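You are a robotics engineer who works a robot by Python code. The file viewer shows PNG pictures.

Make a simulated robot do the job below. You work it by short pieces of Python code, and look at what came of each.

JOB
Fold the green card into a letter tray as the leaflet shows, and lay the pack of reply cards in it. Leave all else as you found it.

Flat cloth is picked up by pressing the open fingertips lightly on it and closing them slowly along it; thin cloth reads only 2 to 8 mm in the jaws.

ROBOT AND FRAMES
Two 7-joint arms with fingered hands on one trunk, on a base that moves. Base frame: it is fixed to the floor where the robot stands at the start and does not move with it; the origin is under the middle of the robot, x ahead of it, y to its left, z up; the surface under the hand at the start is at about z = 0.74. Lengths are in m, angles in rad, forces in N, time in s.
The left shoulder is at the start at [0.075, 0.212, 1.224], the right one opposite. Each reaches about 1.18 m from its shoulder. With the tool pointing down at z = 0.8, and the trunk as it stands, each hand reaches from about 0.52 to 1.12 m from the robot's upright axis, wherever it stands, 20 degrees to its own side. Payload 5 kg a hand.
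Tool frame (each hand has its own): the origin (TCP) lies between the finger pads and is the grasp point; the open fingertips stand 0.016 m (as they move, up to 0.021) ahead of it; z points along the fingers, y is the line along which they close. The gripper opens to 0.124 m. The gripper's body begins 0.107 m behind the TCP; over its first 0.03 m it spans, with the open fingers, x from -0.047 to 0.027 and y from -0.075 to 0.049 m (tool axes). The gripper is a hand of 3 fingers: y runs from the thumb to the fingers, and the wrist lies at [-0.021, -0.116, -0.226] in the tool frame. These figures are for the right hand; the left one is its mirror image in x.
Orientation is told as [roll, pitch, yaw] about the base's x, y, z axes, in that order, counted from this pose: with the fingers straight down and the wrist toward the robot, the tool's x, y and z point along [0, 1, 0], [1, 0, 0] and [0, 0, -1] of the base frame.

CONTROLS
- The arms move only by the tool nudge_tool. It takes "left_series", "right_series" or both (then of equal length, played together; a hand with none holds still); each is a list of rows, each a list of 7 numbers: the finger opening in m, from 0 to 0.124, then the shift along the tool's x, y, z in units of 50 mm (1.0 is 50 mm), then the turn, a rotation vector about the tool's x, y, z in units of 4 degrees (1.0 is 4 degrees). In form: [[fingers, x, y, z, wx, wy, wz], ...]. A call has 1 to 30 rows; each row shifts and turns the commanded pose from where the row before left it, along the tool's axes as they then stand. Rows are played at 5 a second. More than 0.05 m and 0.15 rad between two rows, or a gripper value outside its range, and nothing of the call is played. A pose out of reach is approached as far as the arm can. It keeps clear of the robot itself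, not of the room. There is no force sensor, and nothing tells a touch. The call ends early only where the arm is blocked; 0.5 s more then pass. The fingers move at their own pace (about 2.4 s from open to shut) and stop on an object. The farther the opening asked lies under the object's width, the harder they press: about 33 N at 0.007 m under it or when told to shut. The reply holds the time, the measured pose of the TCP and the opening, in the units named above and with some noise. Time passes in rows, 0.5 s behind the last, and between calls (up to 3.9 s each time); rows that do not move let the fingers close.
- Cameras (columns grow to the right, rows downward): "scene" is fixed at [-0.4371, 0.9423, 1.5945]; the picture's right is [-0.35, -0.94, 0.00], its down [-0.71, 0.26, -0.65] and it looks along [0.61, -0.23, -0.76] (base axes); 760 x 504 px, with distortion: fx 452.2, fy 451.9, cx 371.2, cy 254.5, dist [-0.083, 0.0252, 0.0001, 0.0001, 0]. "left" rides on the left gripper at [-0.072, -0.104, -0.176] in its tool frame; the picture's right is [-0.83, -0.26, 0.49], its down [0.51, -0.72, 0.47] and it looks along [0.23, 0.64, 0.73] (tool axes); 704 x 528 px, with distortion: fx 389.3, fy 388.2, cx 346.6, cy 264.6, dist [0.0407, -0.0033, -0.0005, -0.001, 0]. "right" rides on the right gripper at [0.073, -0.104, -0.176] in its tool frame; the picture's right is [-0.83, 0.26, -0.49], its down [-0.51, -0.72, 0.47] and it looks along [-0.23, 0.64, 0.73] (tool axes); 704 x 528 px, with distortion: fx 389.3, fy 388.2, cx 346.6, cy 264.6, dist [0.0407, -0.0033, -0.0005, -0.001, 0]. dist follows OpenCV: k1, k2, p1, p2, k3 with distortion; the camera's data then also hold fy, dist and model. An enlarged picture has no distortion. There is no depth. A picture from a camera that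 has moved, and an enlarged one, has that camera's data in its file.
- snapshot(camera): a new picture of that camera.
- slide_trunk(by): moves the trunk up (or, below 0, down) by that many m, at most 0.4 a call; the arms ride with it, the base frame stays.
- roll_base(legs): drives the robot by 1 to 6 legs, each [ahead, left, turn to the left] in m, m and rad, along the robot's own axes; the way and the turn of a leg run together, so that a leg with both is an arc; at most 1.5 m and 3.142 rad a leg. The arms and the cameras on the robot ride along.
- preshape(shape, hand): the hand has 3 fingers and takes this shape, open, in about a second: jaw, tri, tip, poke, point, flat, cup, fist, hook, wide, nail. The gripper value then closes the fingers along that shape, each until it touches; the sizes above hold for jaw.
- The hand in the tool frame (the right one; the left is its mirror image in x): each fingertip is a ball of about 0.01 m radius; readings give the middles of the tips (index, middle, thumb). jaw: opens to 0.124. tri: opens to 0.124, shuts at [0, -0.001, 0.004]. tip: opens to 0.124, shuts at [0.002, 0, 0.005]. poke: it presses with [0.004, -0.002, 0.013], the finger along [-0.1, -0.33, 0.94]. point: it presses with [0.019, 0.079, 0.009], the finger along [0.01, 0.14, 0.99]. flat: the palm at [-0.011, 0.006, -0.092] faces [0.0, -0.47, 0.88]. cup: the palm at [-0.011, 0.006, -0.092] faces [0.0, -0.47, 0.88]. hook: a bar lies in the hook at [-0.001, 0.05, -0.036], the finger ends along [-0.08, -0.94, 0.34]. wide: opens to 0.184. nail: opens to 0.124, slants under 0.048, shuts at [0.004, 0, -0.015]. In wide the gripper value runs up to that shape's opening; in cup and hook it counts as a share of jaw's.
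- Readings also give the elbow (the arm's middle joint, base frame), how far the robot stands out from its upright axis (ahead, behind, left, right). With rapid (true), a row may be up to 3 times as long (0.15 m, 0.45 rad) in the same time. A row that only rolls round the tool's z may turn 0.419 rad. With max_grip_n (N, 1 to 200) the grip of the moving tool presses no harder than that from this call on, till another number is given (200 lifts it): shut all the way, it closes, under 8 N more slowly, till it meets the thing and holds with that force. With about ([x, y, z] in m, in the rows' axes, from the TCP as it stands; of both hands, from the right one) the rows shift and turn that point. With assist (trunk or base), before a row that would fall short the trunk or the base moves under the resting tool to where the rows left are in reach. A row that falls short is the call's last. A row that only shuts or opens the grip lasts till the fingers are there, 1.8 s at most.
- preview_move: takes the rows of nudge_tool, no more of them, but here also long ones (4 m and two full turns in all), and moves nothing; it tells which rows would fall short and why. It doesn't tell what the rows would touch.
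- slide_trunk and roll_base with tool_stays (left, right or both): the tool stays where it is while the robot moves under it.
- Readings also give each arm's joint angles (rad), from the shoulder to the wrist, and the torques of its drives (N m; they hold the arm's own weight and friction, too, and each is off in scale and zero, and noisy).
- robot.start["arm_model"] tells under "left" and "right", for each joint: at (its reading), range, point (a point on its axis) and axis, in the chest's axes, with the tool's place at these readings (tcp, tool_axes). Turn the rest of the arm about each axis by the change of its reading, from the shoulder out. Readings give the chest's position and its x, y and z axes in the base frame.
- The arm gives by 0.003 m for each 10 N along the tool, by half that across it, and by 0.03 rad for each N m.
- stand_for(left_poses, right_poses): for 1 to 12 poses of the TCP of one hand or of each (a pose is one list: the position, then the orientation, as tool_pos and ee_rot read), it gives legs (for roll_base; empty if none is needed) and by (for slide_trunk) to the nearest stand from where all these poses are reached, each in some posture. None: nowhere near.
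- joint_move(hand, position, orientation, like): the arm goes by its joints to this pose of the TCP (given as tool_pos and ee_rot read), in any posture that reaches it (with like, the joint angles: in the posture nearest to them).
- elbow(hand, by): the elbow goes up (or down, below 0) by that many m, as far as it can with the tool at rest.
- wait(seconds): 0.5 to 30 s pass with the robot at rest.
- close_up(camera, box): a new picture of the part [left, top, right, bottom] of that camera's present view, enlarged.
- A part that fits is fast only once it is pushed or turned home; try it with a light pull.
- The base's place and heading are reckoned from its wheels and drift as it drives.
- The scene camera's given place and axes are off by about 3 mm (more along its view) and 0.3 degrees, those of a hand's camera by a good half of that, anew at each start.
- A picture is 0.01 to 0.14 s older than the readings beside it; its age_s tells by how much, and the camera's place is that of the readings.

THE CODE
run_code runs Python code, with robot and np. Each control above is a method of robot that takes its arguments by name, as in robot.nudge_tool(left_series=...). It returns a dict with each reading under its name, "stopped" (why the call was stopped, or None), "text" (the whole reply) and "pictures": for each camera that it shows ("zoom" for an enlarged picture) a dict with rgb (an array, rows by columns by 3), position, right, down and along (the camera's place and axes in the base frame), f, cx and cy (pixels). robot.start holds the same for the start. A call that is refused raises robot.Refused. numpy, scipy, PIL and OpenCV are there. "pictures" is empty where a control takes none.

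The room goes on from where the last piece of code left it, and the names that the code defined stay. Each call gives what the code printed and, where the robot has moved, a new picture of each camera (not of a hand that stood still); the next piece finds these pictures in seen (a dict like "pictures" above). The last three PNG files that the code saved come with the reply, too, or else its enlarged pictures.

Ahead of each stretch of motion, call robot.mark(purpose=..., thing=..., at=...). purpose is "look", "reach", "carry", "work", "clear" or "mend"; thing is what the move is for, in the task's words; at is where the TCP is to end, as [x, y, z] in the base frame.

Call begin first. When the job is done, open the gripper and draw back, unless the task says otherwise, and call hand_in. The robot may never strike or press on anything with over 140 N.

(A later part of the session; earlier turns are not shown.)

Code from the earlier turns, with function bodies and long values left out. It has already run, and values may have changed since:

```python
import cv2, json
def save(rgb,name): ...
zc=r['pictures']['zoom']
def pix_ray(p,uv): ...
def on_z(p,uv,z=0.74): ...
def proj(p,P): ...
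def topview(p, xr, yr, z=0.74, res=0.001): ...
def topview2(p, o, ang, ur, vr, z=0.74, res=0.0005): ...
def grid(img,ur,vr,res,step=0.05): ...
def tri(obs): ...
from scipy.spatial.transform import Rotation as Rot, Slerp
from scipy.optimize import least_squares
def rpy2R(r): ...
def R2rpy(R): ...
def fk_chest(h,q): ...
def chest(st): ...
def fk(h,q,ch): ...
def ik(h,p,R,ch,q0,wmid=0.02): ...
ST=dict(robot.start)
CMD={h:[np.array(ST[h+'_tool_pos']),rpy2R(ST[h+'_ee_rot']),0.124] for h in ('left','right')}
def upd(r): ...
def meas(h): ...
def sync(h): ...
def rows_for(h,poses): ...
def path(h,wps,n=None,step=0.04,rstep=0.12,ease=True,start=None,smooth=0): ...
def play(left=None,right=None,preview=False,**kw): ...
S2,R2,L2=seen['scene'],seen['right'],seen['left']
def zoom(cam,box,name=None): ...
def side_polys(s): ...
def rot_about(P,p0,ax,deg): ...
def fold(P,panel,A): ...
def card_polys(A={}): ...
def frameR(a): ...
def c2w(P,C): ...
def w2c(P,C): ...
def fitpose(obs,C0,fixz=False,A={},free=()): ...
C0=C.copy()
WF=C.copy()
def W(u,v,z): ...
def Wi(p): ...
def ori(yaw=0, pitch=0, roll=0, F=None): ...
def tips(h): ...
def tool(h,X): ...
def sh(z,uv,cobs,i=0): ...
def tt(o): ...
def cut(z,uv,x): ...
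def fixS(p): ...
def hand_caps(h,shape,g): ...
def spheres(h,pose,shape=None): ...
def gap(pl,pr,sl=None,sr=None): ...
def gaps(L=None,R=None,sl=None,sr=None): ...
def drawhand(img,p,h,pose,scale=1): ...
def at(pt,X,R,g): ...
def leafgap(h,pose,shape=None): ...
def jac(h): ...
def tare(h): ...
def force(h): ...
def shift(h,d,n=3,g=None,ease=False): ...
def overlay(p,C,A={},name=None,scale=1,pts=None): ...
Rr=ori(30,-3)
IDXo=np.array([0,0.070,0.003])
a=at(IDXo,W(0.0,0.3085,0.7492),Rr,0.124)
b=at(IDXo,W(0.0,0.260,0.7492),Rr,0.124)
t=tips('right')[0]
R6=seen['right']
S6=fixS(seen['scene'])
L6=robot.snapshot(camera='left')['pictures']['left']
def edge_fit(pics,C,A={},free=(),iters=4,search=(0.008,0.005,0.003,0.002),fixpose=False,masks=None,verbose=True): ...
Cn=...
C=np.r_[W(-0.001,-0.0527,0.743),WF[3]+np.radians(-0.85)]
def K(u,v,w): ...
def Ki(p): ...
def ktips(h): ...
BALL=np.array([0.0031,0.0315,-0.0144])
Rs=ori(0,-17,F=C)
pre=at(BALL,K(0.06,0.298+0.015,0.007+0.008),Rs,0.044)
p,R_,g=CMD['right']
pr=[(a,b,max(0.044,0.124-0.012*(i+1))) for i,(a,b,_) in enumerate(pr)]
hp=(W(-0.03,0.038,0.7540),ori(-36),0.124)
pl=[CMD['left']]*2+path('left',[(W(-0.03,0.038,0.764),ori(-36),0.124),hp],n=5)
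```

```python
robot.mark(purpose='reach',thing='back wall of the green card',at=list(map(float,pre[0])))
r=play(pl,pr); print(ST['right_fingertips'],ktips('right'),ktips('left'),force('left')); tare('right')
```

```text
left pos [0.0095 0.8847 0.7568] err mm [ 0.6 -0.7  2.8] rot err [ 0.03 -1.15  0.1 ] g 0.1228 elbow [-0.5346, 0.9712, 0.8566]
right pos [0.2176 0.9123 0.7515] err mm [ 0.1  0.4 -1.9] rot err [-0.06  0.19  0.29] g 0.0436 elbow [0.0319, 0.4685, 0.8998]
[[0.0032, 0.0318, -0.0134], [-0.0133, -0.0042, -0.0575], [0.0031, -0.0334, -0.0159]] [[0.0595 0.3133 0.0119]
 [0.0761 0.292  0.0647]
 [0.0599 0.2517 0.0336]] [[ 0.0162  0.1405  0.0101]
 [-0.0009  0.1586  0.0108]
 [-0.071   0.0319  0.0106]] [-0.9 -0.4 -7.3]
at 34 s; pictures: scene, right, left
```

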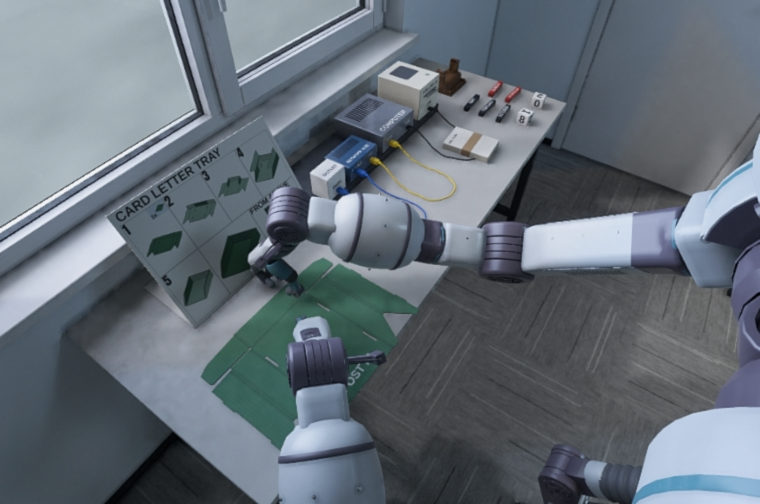

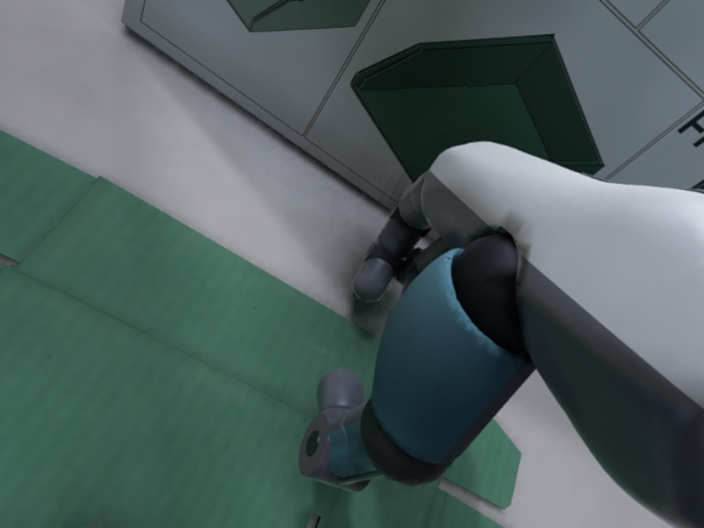

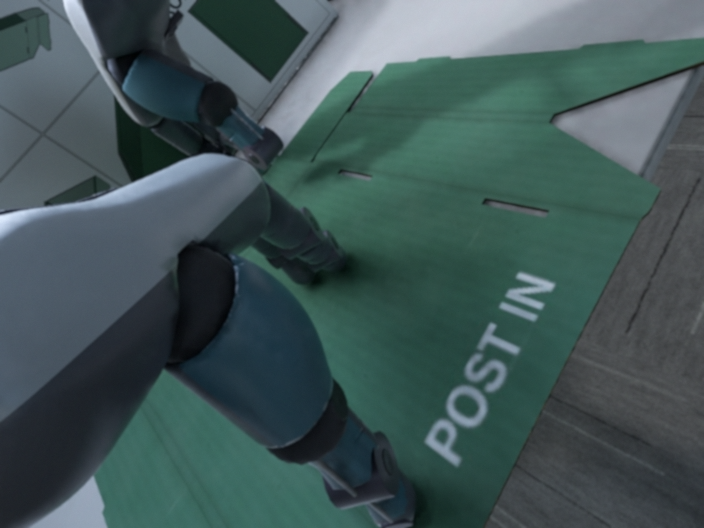

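```python
BALL=np.array([0.0031,0.0316,-0.0139]); NAIL=BALL+[0,-0.0053,0.011]
a=at(BALL,K(0.06,0.3115,0.0068),Rs,0.044); b=at(BALL,K(0.06,0.3025,0.0068),Rs,0.044)
robot.mark(purpose='work',thing='back wall of the green card',at=list(map(float,b[0])))
pr=path('right',[a],n=3,ease=False); pr+=path('right',[b],n=4,ease=False,start=a)
pl=shift('left',[0,0,-0.0015],n=2)
r=play(pl,pr); print(ST['right_fingertips'],ktips('right'),force('right'),ktips('left'),force('left'))
za=zoom('right',[320,245,420,345],'a.png'); zb=fixS(zoom('scene',[245,255,305,305],'b.png'))
```

```text
left pos [0.0094 0.8849 0.7567] err mm [ 0.5 -0.5  4.2] rot err [ 0.14 -1.38  0.11] g 0.1176 elbow [-0.53, 0.9717, 0.8582]
right pos [0.2085 0.9063 0.7458] err mm [-0.3  0.2  0.1] rot err [0.16 0.06 0.37] g 0.0438 elbow [0.0266, 0.463, 0.8922]
[[0.0032, 0.0318, -0.0134], [-0.0133, -0.0042, -0.0575], [0.0031, -0.0334, -0.0159]] [[0.0594 0.3024 0.0064]
 [0.0762 0.2809 0.059 ]
 [0.06   0.2407 0.0278]] [ 0.9 -1.6 -1.3] [[ 0.016   0.1405  0.0103]
 [-0.0012  0.1587  0.011 ]
 [-0.0718  0.0307  0.0108]] [  0.1   0.3 -10.7]
at 36 s; pictures: scene, right, left, a.png, b.png
```

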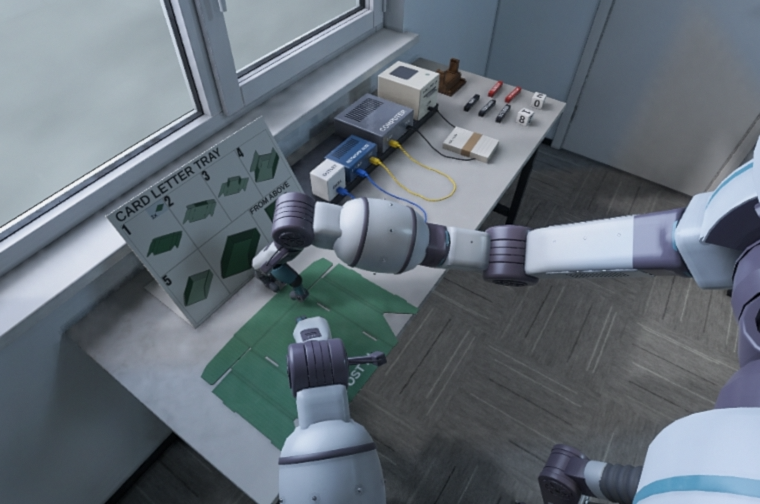

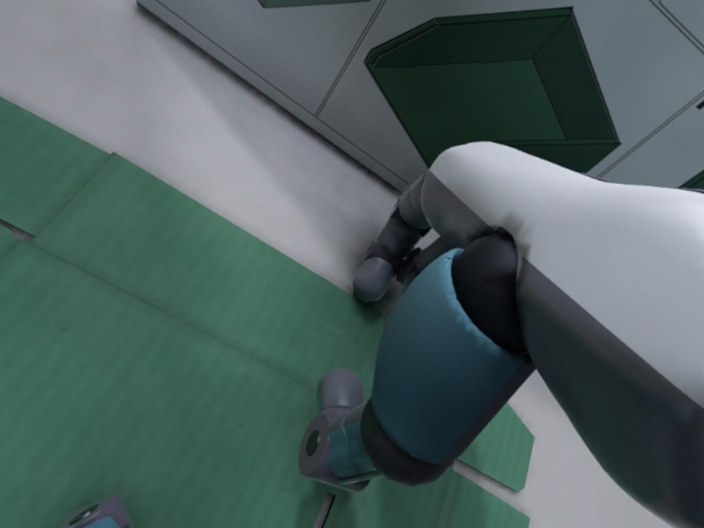

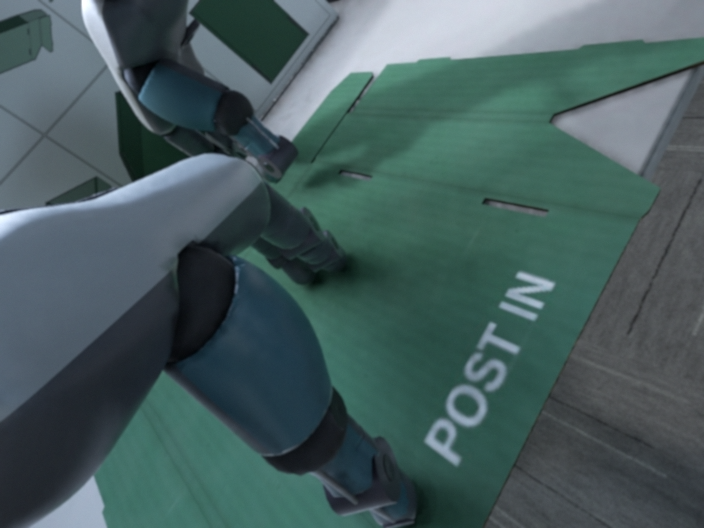

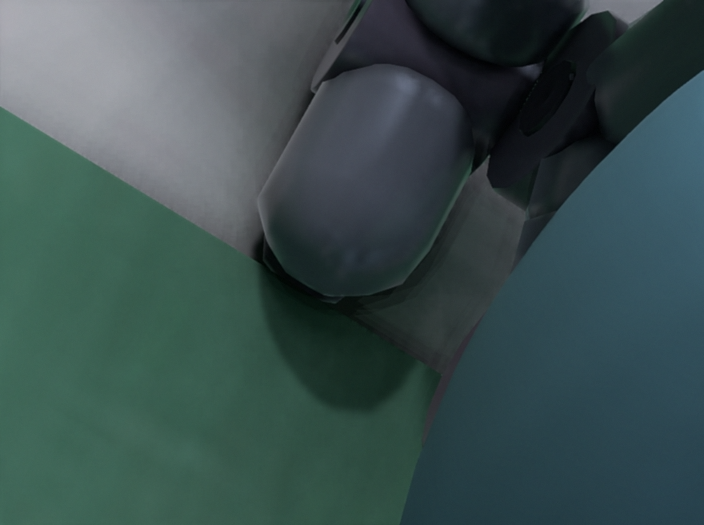

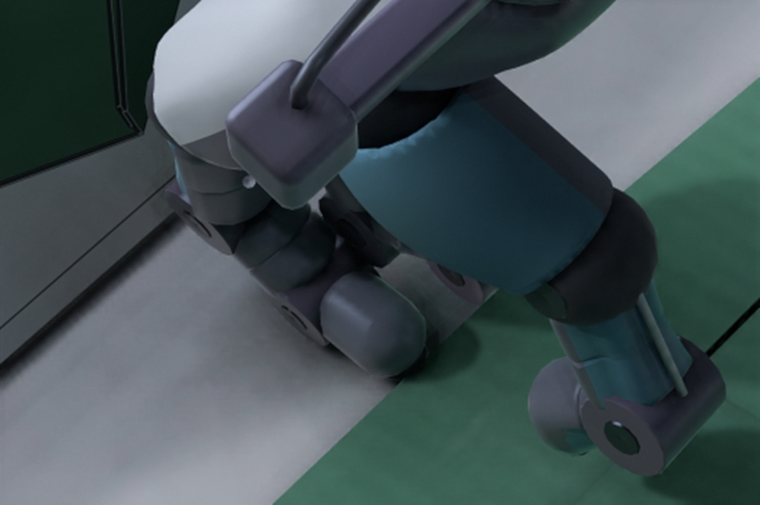

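```python
p,R=meas('right'); T=p+np.array(ST['right_fingertips'])@R.T
print(proj(za,T[0]),za['f']/np.linalg.norm(T[0]-za['position'])/1000,proj(zb,T[0]),zb['f']/np.linalg.norm(T[0]-zb['position'])/1000)
print(Ki(on_z(za,[(0,107),(257,262),(440,375)],0.743)),Ki(on_z(zb,[(272,505),(400,382),(760,76)],0.743)))
print(Ki(on_z(seen['right'],[(113,152),(0,97),(33,238)],0.743)))
X,e=tri([(za,(345,215)),(zb,(385,335))]); print(Ki(X),e)
Cn,_=edge_fit([seen['right']],C); Cn,_=edge_fit([fixS(seen['scene'])],C); Cn,_=edge_fit([seen['left']],C)
```

```text
[[348.6809 211.0315]] 9.169767187232265 [[389.9699 332.8699]] 4.215283270477613
[[0.0213 0.2944 0.    ]
 [0.0543 0.2943 0.    ]
 [0.0793 0.2939 0.    ]] [[0.0112 0.2949 0.    ]
 [0.0531 0.2948 0.    ]
 [0.1718 0.2861 0.    ]]
[[-0.0856  0.2948  0.    ]
 [-0.1325  0.29    0.    ]
 [-0.0858  0.2424  0.    ]]
[0.0577 0.301  0.0089] [0.0007, 0.0007]
n 29 rms 0.12 pose [ 0.0011 -0.0563  0.743 ] yaw -1.38 {}
n 116 rms 0.54 pose [-0.0007 -0.0552  0.743 ] yaw -1.3 {}
n 56 rms 0.35 pose [-0.0035 -0.0549  0.743 ] yaw -1.4 {}
at 36 s; pictures: none, as the robot has not moved
```

```python
C=np.r_[W(0.0003,-0.0558,0.743),WF[3]+np.radians(-1.35)]
print(ktips('right'))
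Rs=CMD['right'][1]
p0=Ki(CMD['right'][0]+Rs@BALL); print(p0)
b=at(BALL,K(p0[0],p0[1]-0.0038,0.0063),Rs,0.044)
r=play(right=path('right',[b],n=3,ease=False)); print(ST['right_fingertips'],ktips('right'),force('right'),force('left'))
za=zoom('right',[320,245,420,345],'a.png'); zb=fixS(zoom('scene',[245,255,305,305],'b.png'))
```

```text
[[0.0554 0.306  0.0064]
 [0.0724 0.2846 0.059 ]
 [0.0565 0.2443 0.0278]]
[0.056  0.3061 0.0068]
right pos [0.2074 0.9055 0.7465] err mm [1.8 1.4 1.3] rot err [ 0.22 -0.04  0.31] g 0.0462 elbow [0.0259, 0.4616, 0.8925]
[[0.0028, 0.034, -0.0138], [-0.0133, -0.0042, -0.0575], [0.0031, -0.0334, -0.0159]] [[0.0559 0.3068 0.0069]
 [0.0724 0.2832 0.0597]
 [0.0565 0.2429 0.0284]] [ 1.2 -7.  -4.9] [  0.2   0.6 -11. ]
at 40 s; pictures: scene, left, a.png, b.png
```

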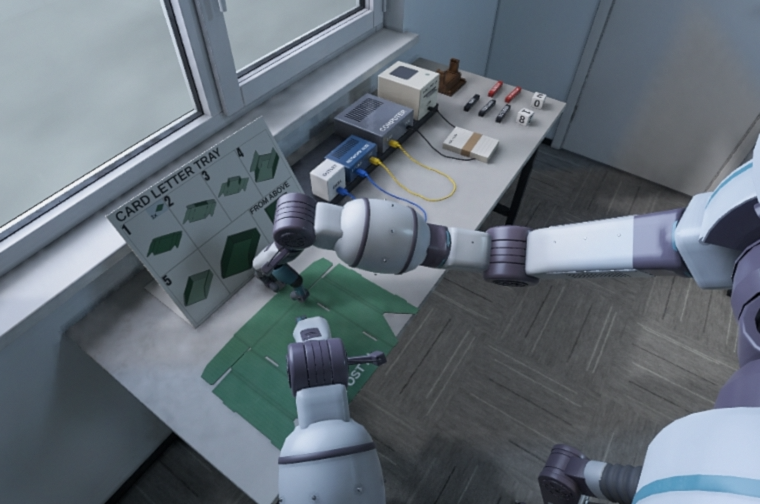

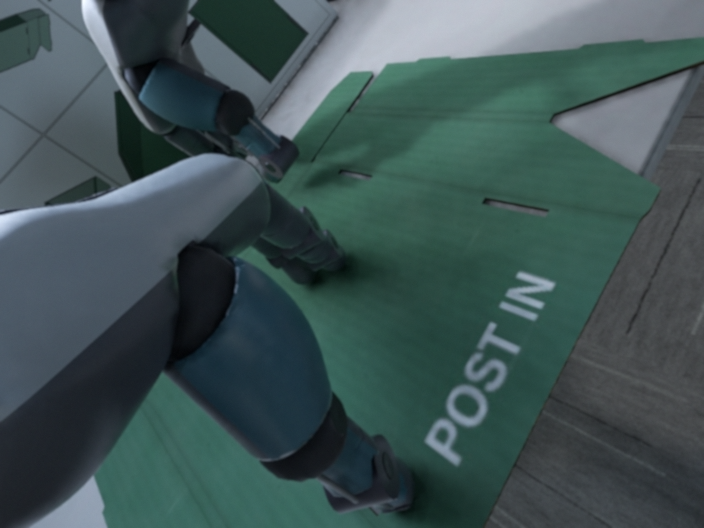

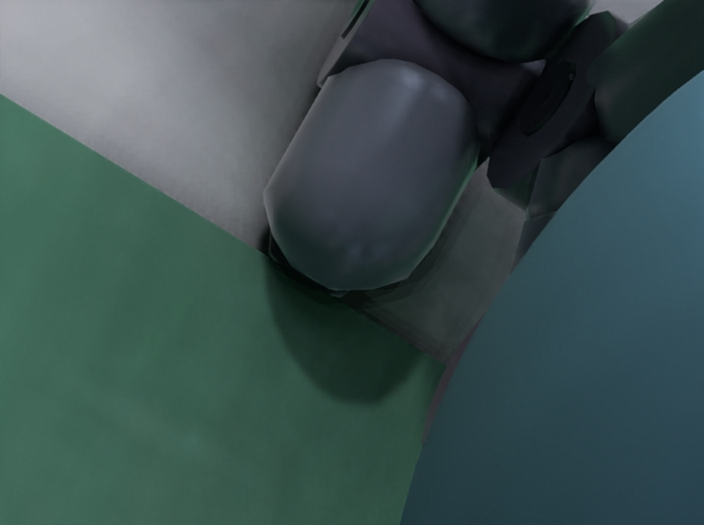

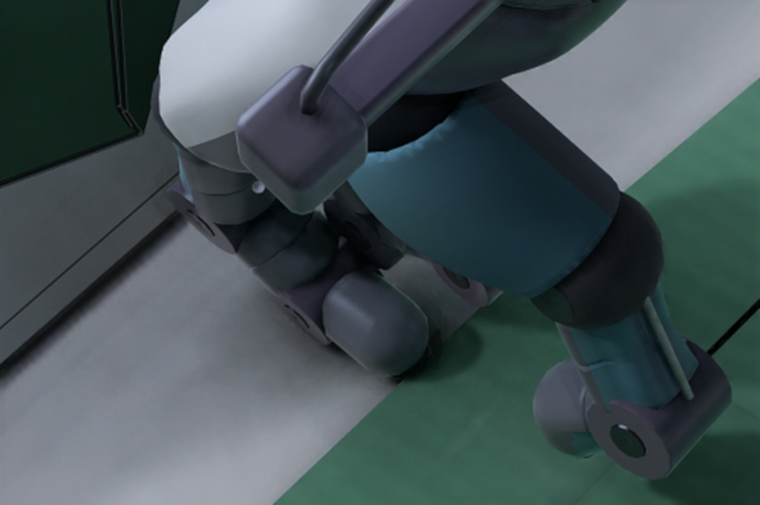

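```python
print(ST['left_fingertips'],ktips('left'))
pb=Ki(CMD['right'][0]+Rs@BALL)
def arcpose(th,rad=0.055-0.0038,R=None):
    t=np.radians(th)
    # nail edge on a circle round the back crease
    n0=np.array([pb[0],0.243+rad*np.cos(t),-0.002+rad*np.sin(t)])
    R=Rs if R is None else R
    NT=BALL+Rs.T@(frameR(C[3])@(np.array([pb[0],0.243+0.0512,-0.002])-pb))
    return at(NT,K(*n0),R,0.044)
print(arcpose(0)[0]-CMD['right'][0])
pr=[arcpose(t,0.0512-0.00003*t) for t in (2,5,9,14,19,25,30)]
robot.mark(purpose='work',thing='back wall of the green card',at=list(map(float,pr[-1][0])))
r=play(right=pr); print(ST['right_fingertips'],ktips('right'),force('right'),force('left'))
za=zoom('right',[320,245,420,345],'a.png'); zb=fixS(zoom('scene',[225,245,325,325],'b.png'))
```

```text
[[-0.01, 0.068, 0.0053], [0.0146, 0.0722, 0.0048], [-0.0013, -0.0668, 0.0015]] [[ 0.0151  0.1438  0.0099]
 [-0.0028  0.1612  0.0105]
 [-0.0686  0.0376  0.0107]]
[0. 0. 0.]
right pos [0.1974 0.8992 0.7713] err mm [-1.8 -0.7  0.9] rot err [0.04 0.04 0.17] g 0.0441 elbow [0.0398, 0.4486, 0.9076]
[[0.0033, 0.0329, -0.0143], [-0.0133, -0.0042, -0.0575], [0.0031, -0.0334, -0.0159]] [[0.0553 0.2941 0.0323]
 [0.0722 0.2715 0.0845]
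 [0.0562 0.2312 0.0533]] [ 1.2 -0.3 -0.6] [ -1.7   0.6 -10.4]
at 42 s; pictures: scene, right, a.png, b.png
```

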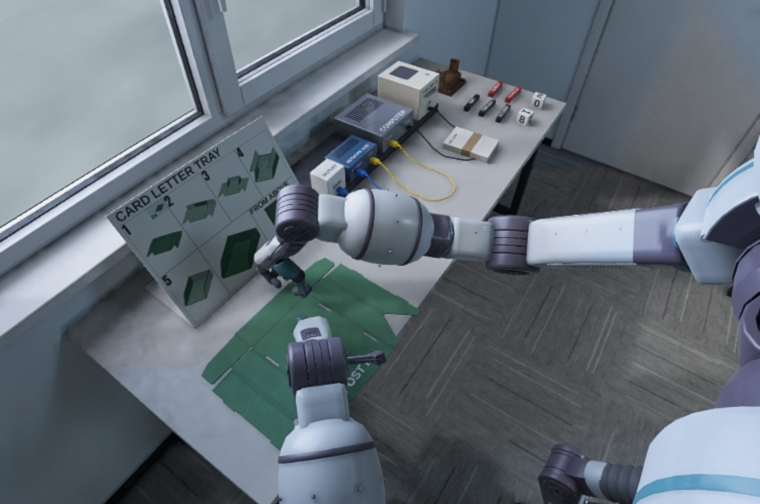

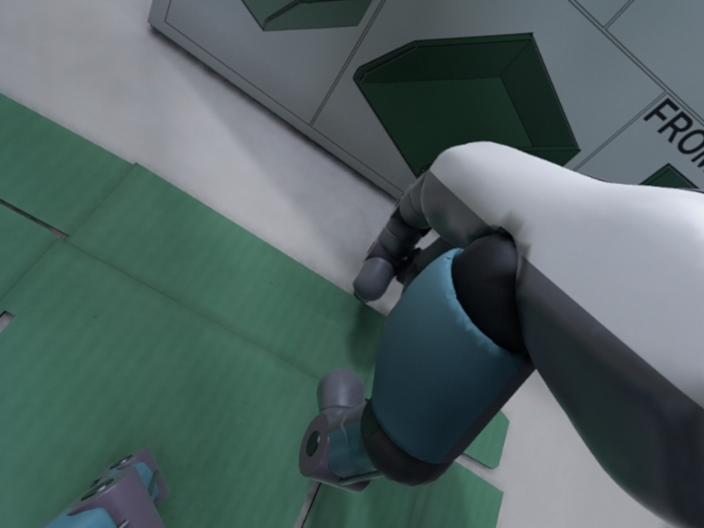

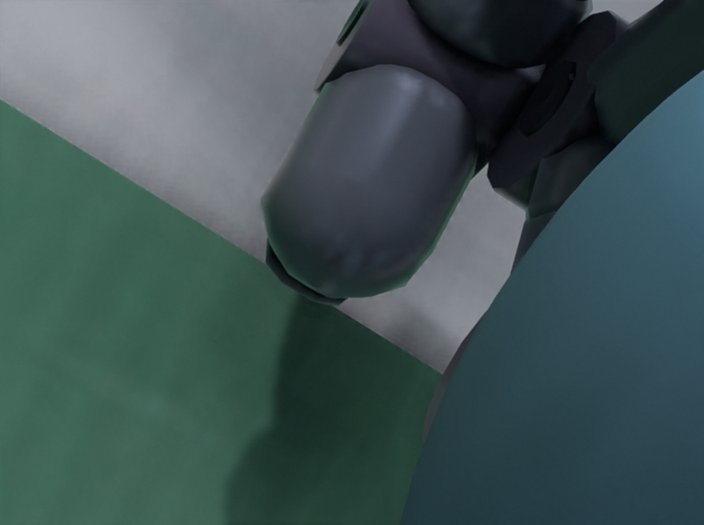

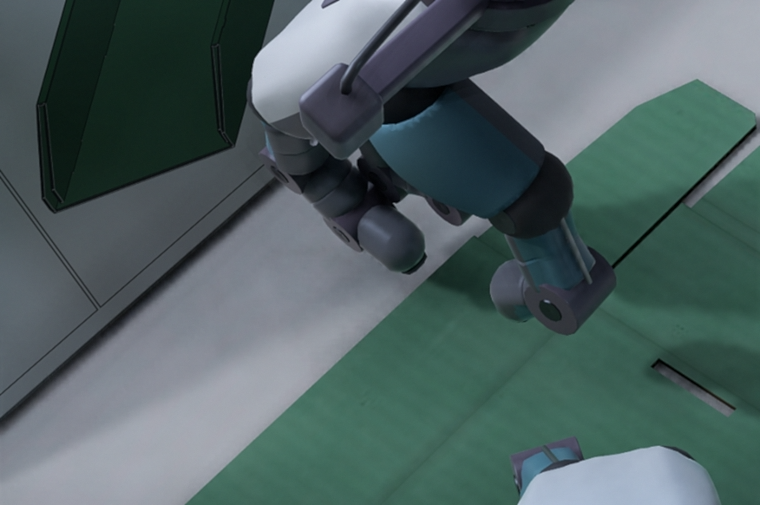

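```python
S7=fixS(seen['scene']); R7=seen['right']; L7=robot.snapshot(camera='left')['pictures']['left']
for ps in ([S7],[L7],[R7],[S7,L7,R7]): Cn,_=edge_fit(ps,C)
print('table edge',Wi(on_z(L2,[(400,456),(690,205)],0.74)),Wi(on_z(fixS(zc),[(420,503),(760,27)],0.74)))
print(ST['left_fingertips'])
C=Cn.copy(); Cf=C.copy(); Cf[:3]=K(0,-0.062,0)
Rs=ori(0,-10,F=C)
a1=at(BALL,K(0.012,0.3135,0.022),Rs,0.044); a2=at(BALL,K(0.0,0.3125,0.0072),Rs,0.044); b=at(BALL,K(0.0,0.305-0.062,0.0072),Rs,0.044)
pr=path('right',[a1,a2],n=6); pr2=path('right',[b],n=9,start=a2)
Lh=(c2w([-0.052,0.098,0.024],Cf),ori(-10,F=Cf),0.124)
p,R_,g=CMD['left']
pl=path('left',[(p+[0,0,0.016],R_,g),Lh],n=12)
print(gaps(pl,pr+pr2)); print(play(pl,pr+pr2,preview=True))
```

```text
n 118 rms 0.51 pose [-0.0018 -0.0568  0.743 ] yaw -2.03 {}
n 65 rms 0.44 pose [-0.0045 -0.0564  0.743 ] yaw -2.31 {}
n 34 rms 0.2 pose [-0.0006 -0.0562  0.743 ] yaw -2.12 {}
n 199 rms 0.86 pose [-0.0033 -0.0564  0.743 ] yaw -2.28 {}
table edge [[-0.2439 -0.0515  0.74  ]
 [ 0.0753 -0.0442  0.74  ]] [[-0.1894 -0.0492  0.74  ]
 [ 0.4251 -0.0387  0.74  ]]
[[-0.01, 0.068, 0.0053], [0.0156, 0.0721, 0.0049], [-0.0013, -0.0668, 0.0015]]
[0.052 0.044 0.046 0.05  0.053 0.058 0.062 0.061 0.059 0.056 0.054 0.048 0.04  0.033 0.029]
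every row is in reach
left fingertips at the last pose, as now bent (base frame): [[0.016, 0.892, 0.76], [0.01, 0.915, 0.76], [-0.116, 0.846, 0.762]]
right fingertips at the last pose, as now bent (base frame): [[0.152, 0.939, 0.751], [0.137, 0.911, 0.799], [0.098, 0.905, 0.763]]
at 46 s; pictures: scene, left
```

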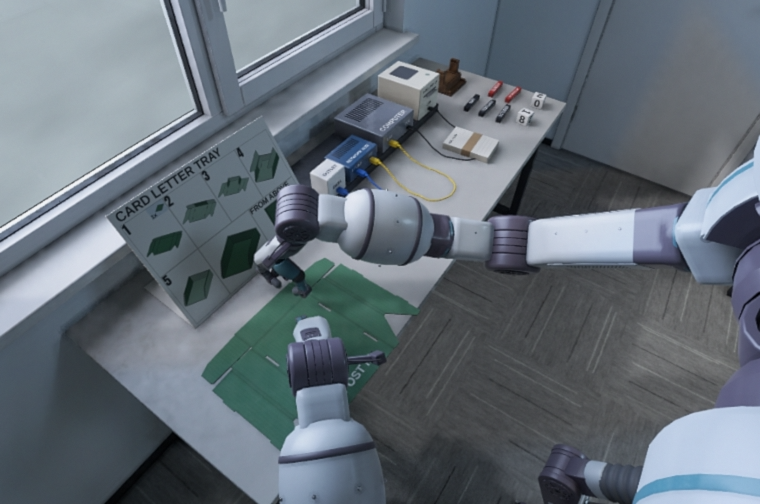

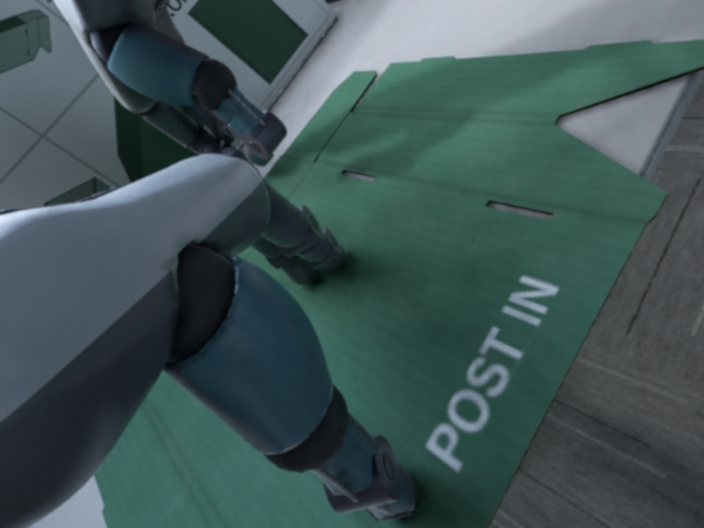

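```python
Rs=ori(14,-10,F=C)
a1=at(BALL,K(0.0,0.3135,0.022),Rs,0.044); a2=at(BALL,K(-0.010,0.3125,0.0070),Rs,0.044); b=at(BALL,K(-0.010,0.305-0.063,0.0070),Rs,0.044)
pr=path('right',[a1,a2],n=6)+path('right',[b],n=9,start=a2)
print(gaps(pl,pr))
robot.mark(purpose='work',thing='green card',at=list(map(float,b[0])))
r=play(pl,pr); print(ST['right_fingertips'],ktips('right'),force('right'),ST['left_fingertips']); tare('left')
```

```text
[0.053 0.048 0.052 0.057 0.061 0.065 0.067 0.065 0.063 0.062 0.06  0.055 0.048 0.041 0.038]
left pos [-0.0518  0.8733  0.7661] err mm [-0.7  0.1 -0.9] rot err [0.   0.   0.05] g 0.1153 elbow [-0.5691, 0.9299, 0.8307]
right pos [0.1248 0.9203 0.7414] err mm [ 0.2 -0.7 -0.4] rot err [0.02 0.14 0.15] g 0.0442 elbow [0.0184, 0.4315, 0.8706]
[[0.0033, 0.0329, -0.0143], [-0.0133, -0.0042, -0.0575], [0.0031, -0.0334, -0.0159]] [[-0.0099  0.243   0.0067]
 [ 0.0134  0.219   0.0557]
 [ 0.0062  0.1801  0.0199]] [-0.7  0.4 -5.4] [[-0.0081, 0.0687, 0.0052], [0.0155, 0.0715, 0.003], [-0.0007, -0.0723, 0.0014]]
at 49 s; pictures: scene, right, left
```

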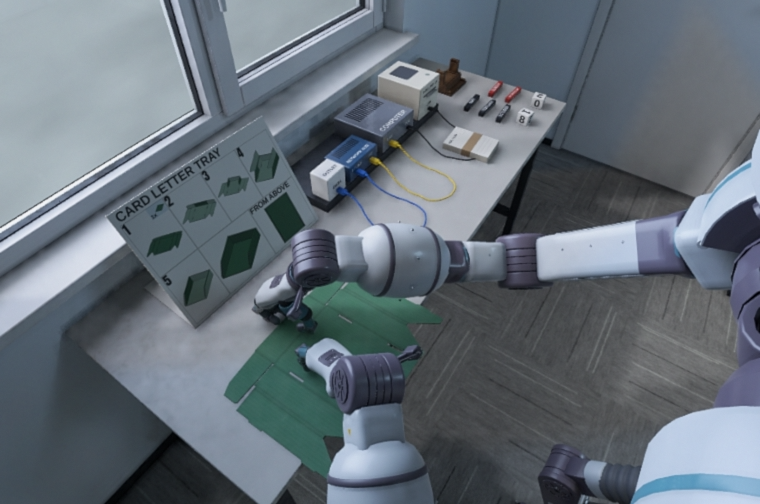

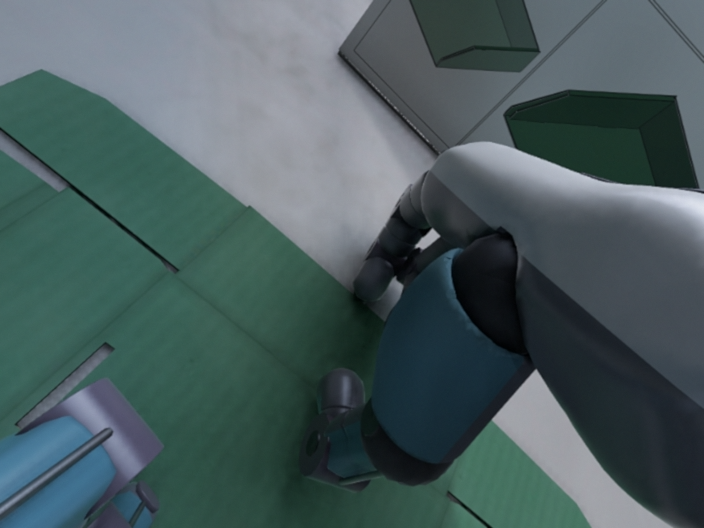

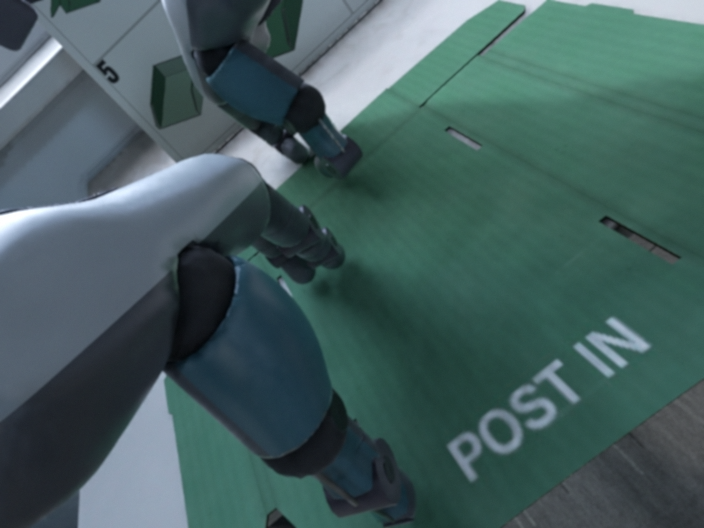

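```python
S8=fixS(seen['scene']); R8=seen['right']; L8=seen['left']
Cg=Cf.copy(); Cg[3]+=np.radians(2)
for ps in ([S8],[L8],[R8],[S8,L8,R8]): Cn,_=edge_fit(ps,Cg,iters=5,search=(0.012,0.008,0.005,0.003,0.002))
C=Cn.copy()
overlay(R8,C,name='a.png',scale=1.3); overlay(L8,C,name='b.png',scale=1.3)
print('edge in card',Ki(W(-0.2,-0.046-0.2*0.0172,0.74)),Ki(W(0.2,-0.046+0.2*0.0172,0.74)),ktips('left'),ktips('right'))
```

```text
n 74 rms 0.39 pose [ 0.0073 -0.1179  0.743 ] yaw 0.29 {}
n 41 rms 1.19 pose [ 0.0059 -0.119   0.743 ] yaw -0.87 {}
n 35 rms 0.27 pose [ 0.0078 -0.1184  0.743 ] yaw 0.35 {}
n 135 rms 0.84 pose [ 0.0073 -0.1185  0.743 ] yaw 0.23 {}
edge in card [-0.207   0.0699 -0.003 ] [ 0.193   0.0752 -0.003 ] [[-0.0385  0.1652  0.0179]
 [-0.0609  0.1731  0.0201]
 [-0.0761  0.0292  0.0217]] [[-0.0096  0.3054  0.0067]
 [ 0.0126  0.2804  0.0557]
 [ 0.0037  0.2418  0.0199]]
at 49 s; pictures: a.png, b.png
```

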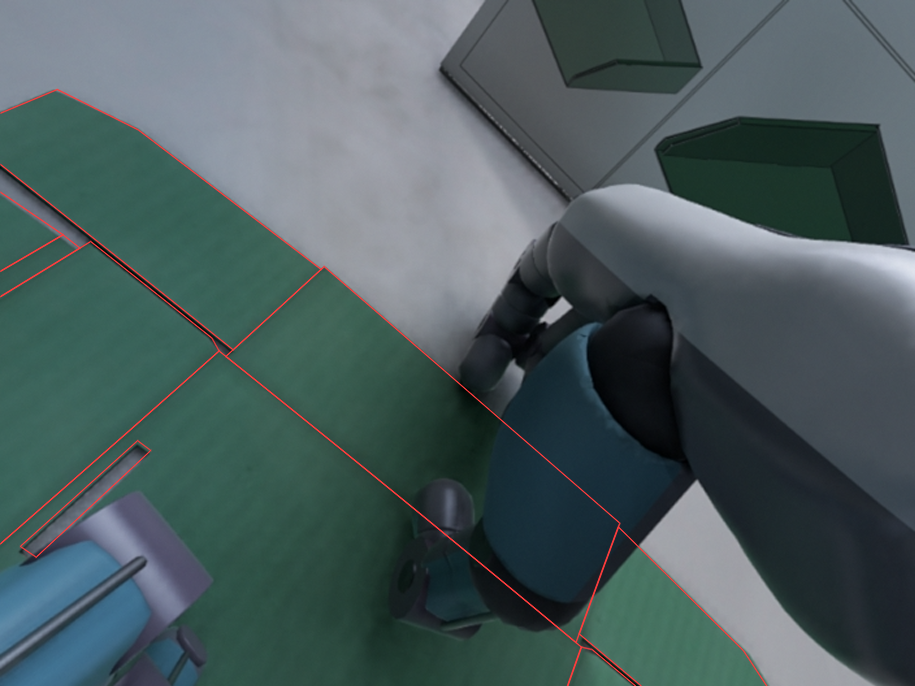

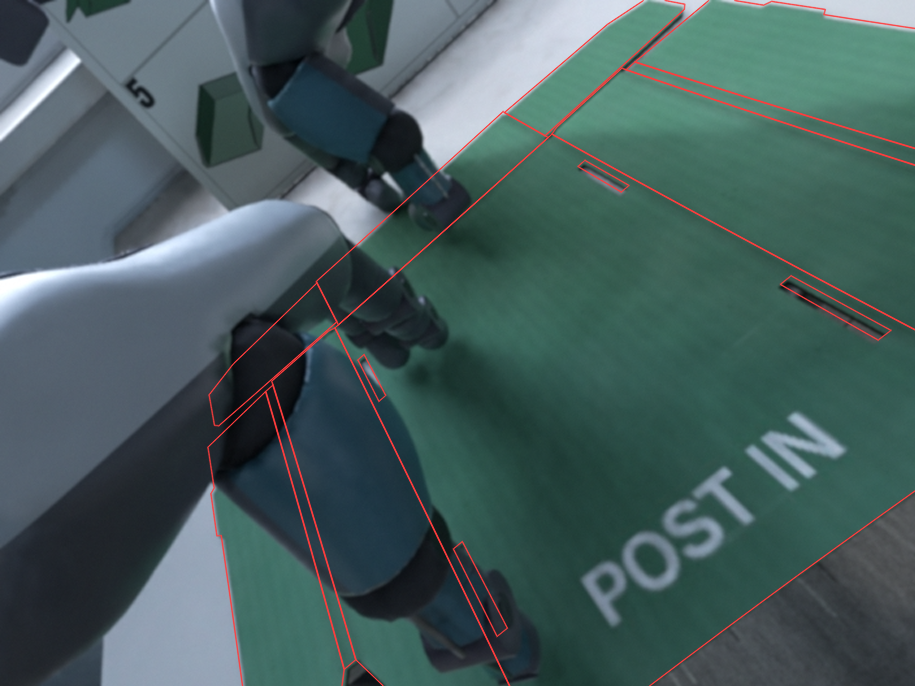

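```python
THo=np.array([0,-0.0722,0.0017])
Rb=ori(0,-25,F=C)
ready=at(BALL,K(0.045,0.317,0.017),Rb,0.044)
pr=path('right',[at(BALL,K(-0.005,0.314,0.016),ori(12,-13,F=C),0.044),ready],n=8)
Rl=ori(-10,11,F=C)
l1=at(THo,K(-0.064,0.029,0.016),Rl,0.124); l2=at(THo,K(-0.064,0.028,0.0045),Rl,0.124)
pl=path('left',[l1],n=7)+path('left',[l2],n=6,start=l1)
print(gaps(pl,pr),play(pl,pr,preview=True))
robot.mark(purpose='work',thing='back wall of the green card',at=list(map(float,l2[0])))
r=play(pl,pr); print(ktips('left'),force('left'),ktips('right'))
zb=fixS(zoom('scene',[205,260,365,420],'b.png'))
```

```text
[0.043 0.052 0.056 0.061 0.066 0.072 0.077 0.08  0.08  0.081 0.081 0.081 0.082] every row is in reach
left fingertips at the last pose, as now bent (base frame): [[0.018, 0.885, 0.77], [0.01, 0.908, 0.771], [-0.112, 0.835, 0.746]]
right fingertips at the last pose, as now bent (base frame): [[0.188, 0.91, 0.761], [0.185, 0.888, 0.814], [0.14, 0.876, 0.789]]
left pos [-0.0485  0.8657  0.7628] err mm [-0.1  1.6 -0.1] rot err [-0.08 -0.1   0.21] g 0.1127 elbow [-0.6116, 0.9054, 0.8189]
right pos [0.1613 0.8876 0.7601] err mm [ 0.8  0.3 -0.7] rot err [-0.32  0.1   0.13] g 0.0441 elbow [0.0508, 0.4502, 0.9127]
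[[-0.0335  0.1643  0.0279]
 [-0.0563  0.1706  0.0305]
 [-0.065   0.0275  0.005 ]] [ 0.3 -2.5 -0.7] [[0.0449 0.3191 0.016 ]
 [0.0614 0.304  0.0709]
 [0.0452 0.2598 0.0457]]
at 54 s; pictures: scene, right, left, b.png
```

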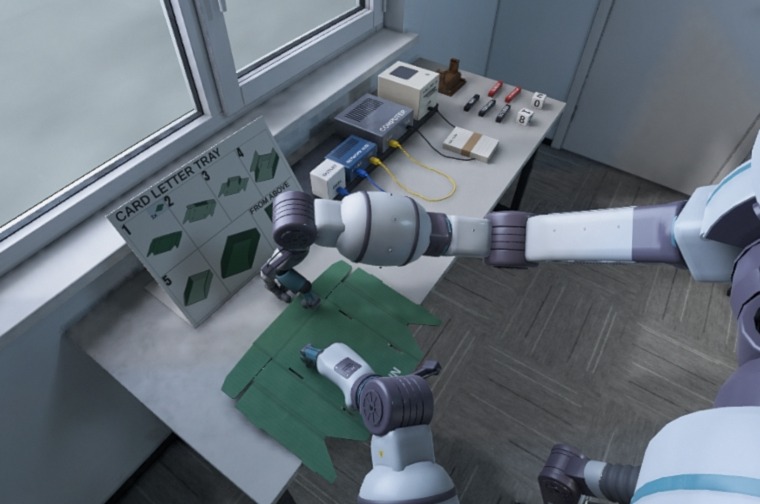

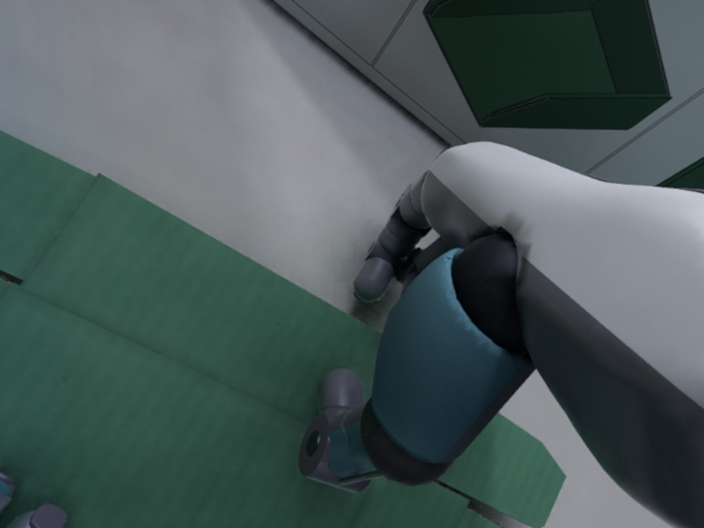

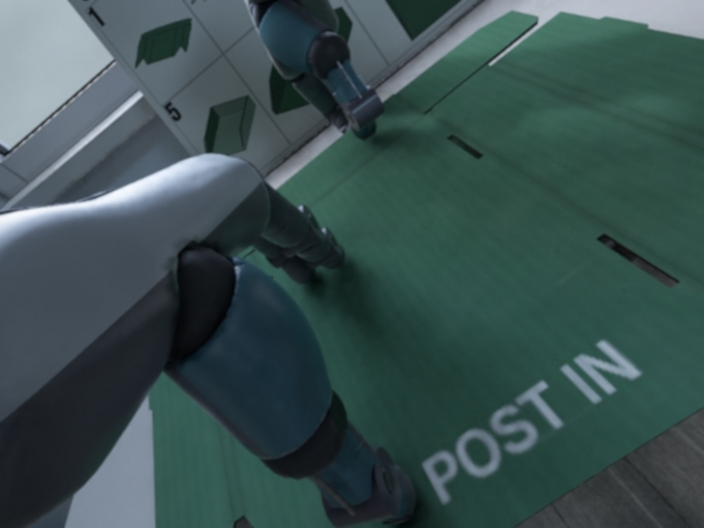

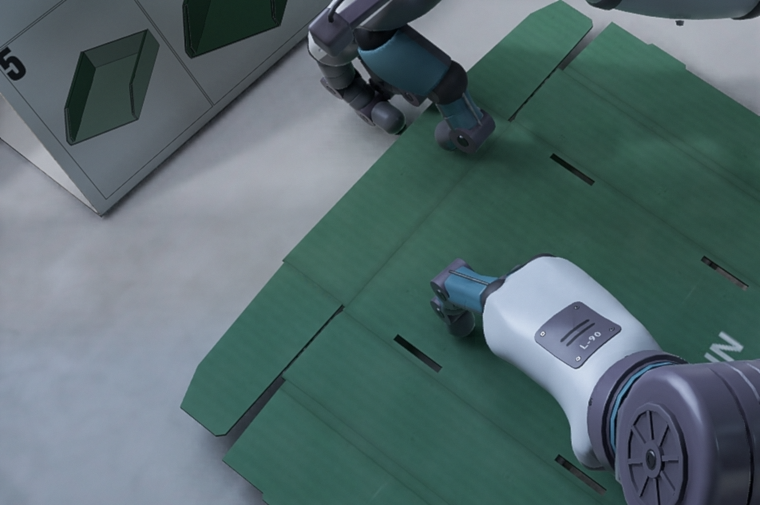

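```python
R9=seen['right']; L9=seen['left']
for o in ([(R9,(99,173)),(zb,(283,260))],[(R9,(565,477)),(zb,(561,1)),(L9,(515,11))],[(R9,(20,284)),(zb,(343,307))]):
    X,e=tri(o); print(Ki(X),e)
X,e=tri([(zb,(561,1)),(L9,(515,11))]); print(Ki(X),e)
# cut rays with planes u=const
def cutu(p,uv,u):
    v=pix_ray(p,uv)[0]@frameR(C[3]); o=Ki(p['position']); return o+v*(u-o[0])/v[0]
print(cutu(R9,(99,173),-0.088),cutu(zb,(283,260),-0.088),cutu(zb,(561,1),0.1975),cutu(zb,(181,406),-0.1975),cutu(R9,(565,477),0.1975))
```

```text
[-0.0892  0.2947  0.0327] [0.0002, 0.0002]
[0.1984 0.277  0.0301] [0.0027, 0.0021, 0.0012]
[-0.0897  0.2418  0.0247] [0.0006, 0.0006]
[0.1982 0.2777 0.0283] [0.001, 0.001]
[-0.088   0.2943  0.0365] [-0.088   0.2966  0.029 ] [0.1975 0.2783 0.0277] [-0.1975  0.2777  0.0282] [0.1975 0.277  0.0344]
at 54 s; pictures: none, as the robot has not moved
```

```python
under=at(BALL,K(0.045,0.283,0.0122),Rb,0.044)
robot.mark(purpose='work',thing='back wall of the green card',at=list(map(float,under[0])))
pr=path('right',[at(BALL,K(0.045,0.305,0.0135),Rb,0.044),under],n=5)
hl=at(THo,K(-0.064,0.029,0.0105),ori(-10,-0.5,F=C),0.124)
pl=[CMD['left']]*5+path('left',[hl],n=7)
print(Ki(hl[0]),gaps(pl,pr))
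r=play(pl,pr); print(ktips('left'),force('left'),ktips('right'),force('right'))
zb=fixS(zoom('scene',[205,260,365,420],'b.png'))
```

```text
[-0.0515  0.1001  0.0116] [0.078 0.073 0.068 0.064 0.061 0.061 0.061 0.061 0.062 0.061 0.06  0.06 ]
left pos [-0.0437  0.8665  0.7589] err mm [2.4 1.1 4.3] rot err [ 0.87 -1.47  0.12] g 0.1151 elbow [-0.5664, 0.9219, 0.8207]
right pos [0.1322 0.8673 0.7548] err mm [-0.4 -0.7 -1.2] rot err [-0.5   0.26  0.15] g 0.0462 elbow [0.0429, 0.4279, 0.8981]
[[-0.0312  0.1691  0.0121]
 [-0.0536  0.1748  0.0127]
 [-0.063   0.0329  0.0123]] [  0.6  -0.1 -12.1] [[0.0452 0.2841 0.0105]
 [0.0615 0.2688 0.0656]
 [0.0453 0.2245 0.0405]] [ 1.5 -1.1  2. ]
at 57 s; pictures: scene, right, left, b.png
```

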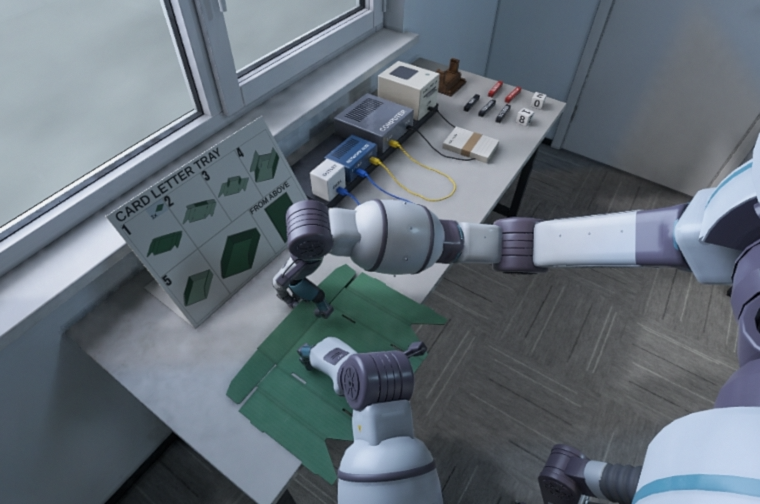

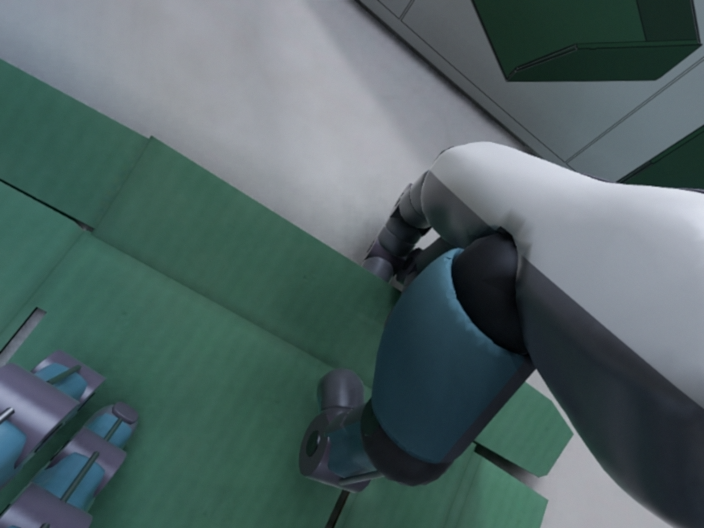

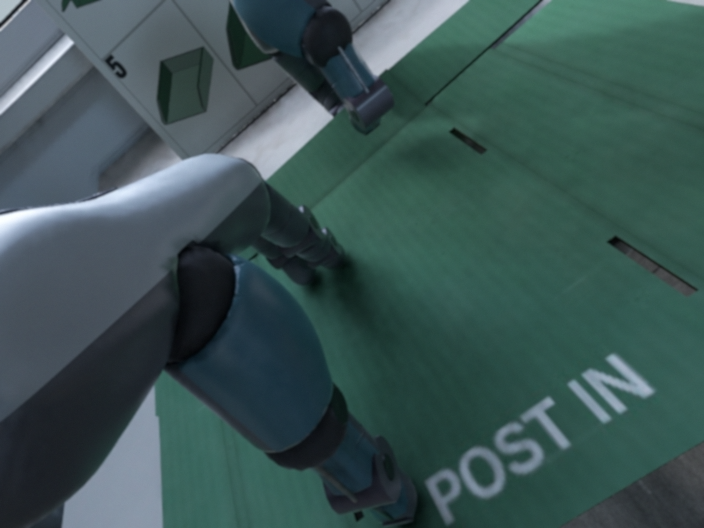

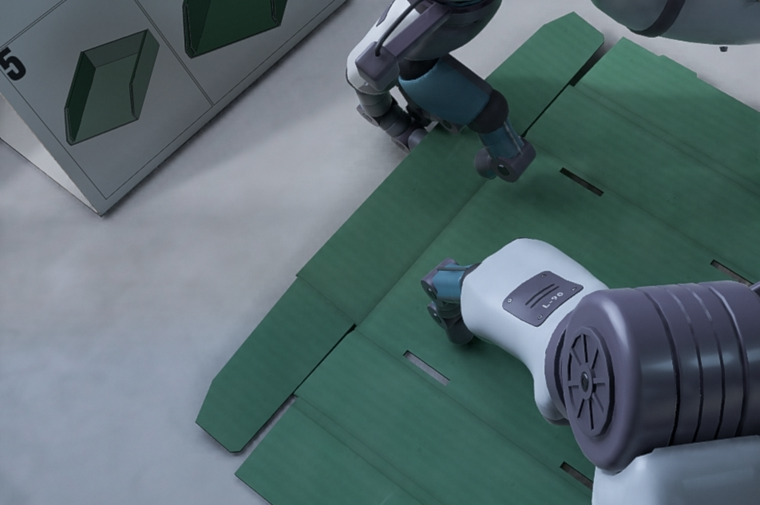

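```python
def fit6(obs,C,A,free,tilt=True):
    def un(x):
        C2=np.array([x[0],x[1],C[2]+(x[3] if tilt else 0),x[2]]); AA=dict(A); AA.update({k:x[6+i] for i,k in enumerate(free)})
        return C2,AA,(Rot.from_rotvec([x[4],x[5],0]).as_matrix() if tilt else np.eye(3))
    def f(x):
        C2,AA,Rt=un(x); o=[]
        for p,uv,m,panel in obs:
            Wp=c2w(Rt@fold(m,panel,AA)[0],C2); o+=list((proj(p,Wp)[0]-uv)/p['f']*np.linalg.norm(Wp-p['position'])*1000)
        return np.array(o)
    s=least_squares(f,np.r_[C[0],C[1],C[3],0,0,0,[A.get(k,0) for k in free]],x_scale=np.r_[.001,.001,.01,.001,.01,.01,[1]*len(free)],loss='soft_l1'); C2,AA,Rt=un(s.x)
    print('pose',Wi(C2[:3]),'yaw',np.degrees(C2[3]-WF[3]).round(2),'tilt',np.degrees(s.x[4:6]).round(1),{k:round(float(v),1) for k,v in AA.items()},'\nres',np.linalg.norm(s.fun.reshape(-1,2),axis=1).round(1))
    if tilt: print('corner heights',[(round(float((Rt@np.array(m))[2]+s.x[3])*1000,1)) for m in ((-.091,0,0),(.091,0,0),(.091,.243,0),(-.091,.243,0))])
    C2[2]=C[2]
    return C2,AA
Ra=seen['right']; La=seen['left']; Sa=fixS(seen['scene'])
o=[(Ra,(151,136),(-0.088,0.298,0),'back'),(zb,(296,275),(-0.088,0.298,0),'back'),(La,(389,69),(0.088,0.298,0),'back'),
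(Ra,(573,434),(0.1975,0.281,0),'earR'),(zb,(573,11),(0.1975,0.281,0),'earR'),(zb,(196,421),(-0.1975,0.281,0),'earL'),
(Ra,(37,307),(-0.087,0.205,0),'base'),(zb,(408,350),(-0.082,0.205,0),'base'),(zb,(444,386),(-0.087,0.168,0),'base'),(zb,(565,462),(-0.082,0.075,0),'base'),
(zb,(564,167),(0.087,0.205,0),'base'),(zb,(601,196),(0.082,0.168,0),'base'),(zb,(714,259),(0.087,0.075,0),'base'),
(La,(450,130),(0.082,0.205,0),'base'),(La,(487,150),(0.087,0.168,0),'base'),(La,(608,241),(0.082,0.075,0),'base'),(La,(698,290),(0.087,0.038,0),'base'),
(zb,(235,475),(-0.2055,0.237,0),'innerL'),(zb,(622,37),(0.2055,0.237,0),'innerR'),(Ra,(548,501),(0.2055,0.237,0),'innerR')]
Cn,An=fit6(o,C,{'back':28},('back','earR','earL','wallR','wallL'))
```

```text
pose [ 0.0038 -0.1266  0.743 ] yaw -0.68 tilt [ 0.8 -1.2] {'back': 13.8, 'earR': 4.2, 'earL': -0.3, 'wallR': 3.7, 'wallL': 0.5} 
res [1.7 0.1 1.6 0.4 0.9 1.7 1.1 0.6 1.  0.2 1.3 2.4 2.1 0.9 1.8 0.1 2.  0.2 1.8 0.7]
corner heights [-2.0, 1.9, 5.3, 1.4]
at 57 s; pictures: none, as the robot has not moved
```

```python
C=Cn.copy(); print(ktips('left'),ktips('right'))
BALL=np.array([0.0032,0.033,-0.0143])
def backball(th,u,rho=0.044,off=0.0119):
    t=np.radians(th); return K(u,0.243+rho*np.cos(t)+off*np.sin(t),-0.0015+rho*np.sin(t)-off*np.cos(t))
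p,R_,g=CMD['left']
IDXL=np.array([0.003,0.070,0.005]); fpt=p+R_@IDXL
Rl=Rot.from_rotvec(R_[:,0]*np.radians(0)).as_matrix()@ori(-10,-1.8,F=C)
hl2=at(IDXL,fpt+[0,0,-0.003],Rl,0.124)
pl=path('left',[hl2],n=3,ease=False)
print((hl2[0]+hl2[1]@THo)-(p+R_@THo))
for uend,yend in((0.0,25),(-0.015,35),(-0.025,45)):
    pr=[CMD['right']]*2
    for th in (27,33,40,48,56,64,72,80,88,95,101,106,109,110):
        f=np.clip((th-22)/50,0,1)
        pr.append(at(BALL,backball(th,0.042+(uend-0.042)*f),ori(yend*np.clip((th-22)/70,0,1),-25+7*f,F=C),0.044))
    print(uend,gaps(pl,pr),play(pl,pr,preview=True)[:60])
```

```text
[[-0.0305  0.1767  0.0121]
 [-0.053   0.1821  0.0127]
 [-0.0601  0.04    0.0123]] [[0.044  0.2929 0.0105]
 [0.0606 0.2779 0.0656]
 [0.0451 0.2333 0.0405]]
[-0.0008  0.0021  0.0002]
0.0 [0.06  0.059 0.052 0.05  0.047 0.044 0.041 0.038 0.035 0.037 0.038 0.037 0.034 0.032 0.031 0.031] every row is in reach
left fingertips at the last pose, as n
-0.015 [0.06  0.059 0.051 0.049 0.046 0.042 0.039 0.035 0.031 0.034 0.035 0.035 0.033 0.031 0.03  0.03 ] every row is in reach
left fingertips at the last pose, as n
-0.025 [0.06  0.059 0.051 0.049 0.046 0.043 0.04  0.036 0.033 0.035 0.037 0.037 0.034 0.032 0.031 0.031] every row is in reach
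left fingertips at the last pose, as n
at 58 s; pictures: scene
```

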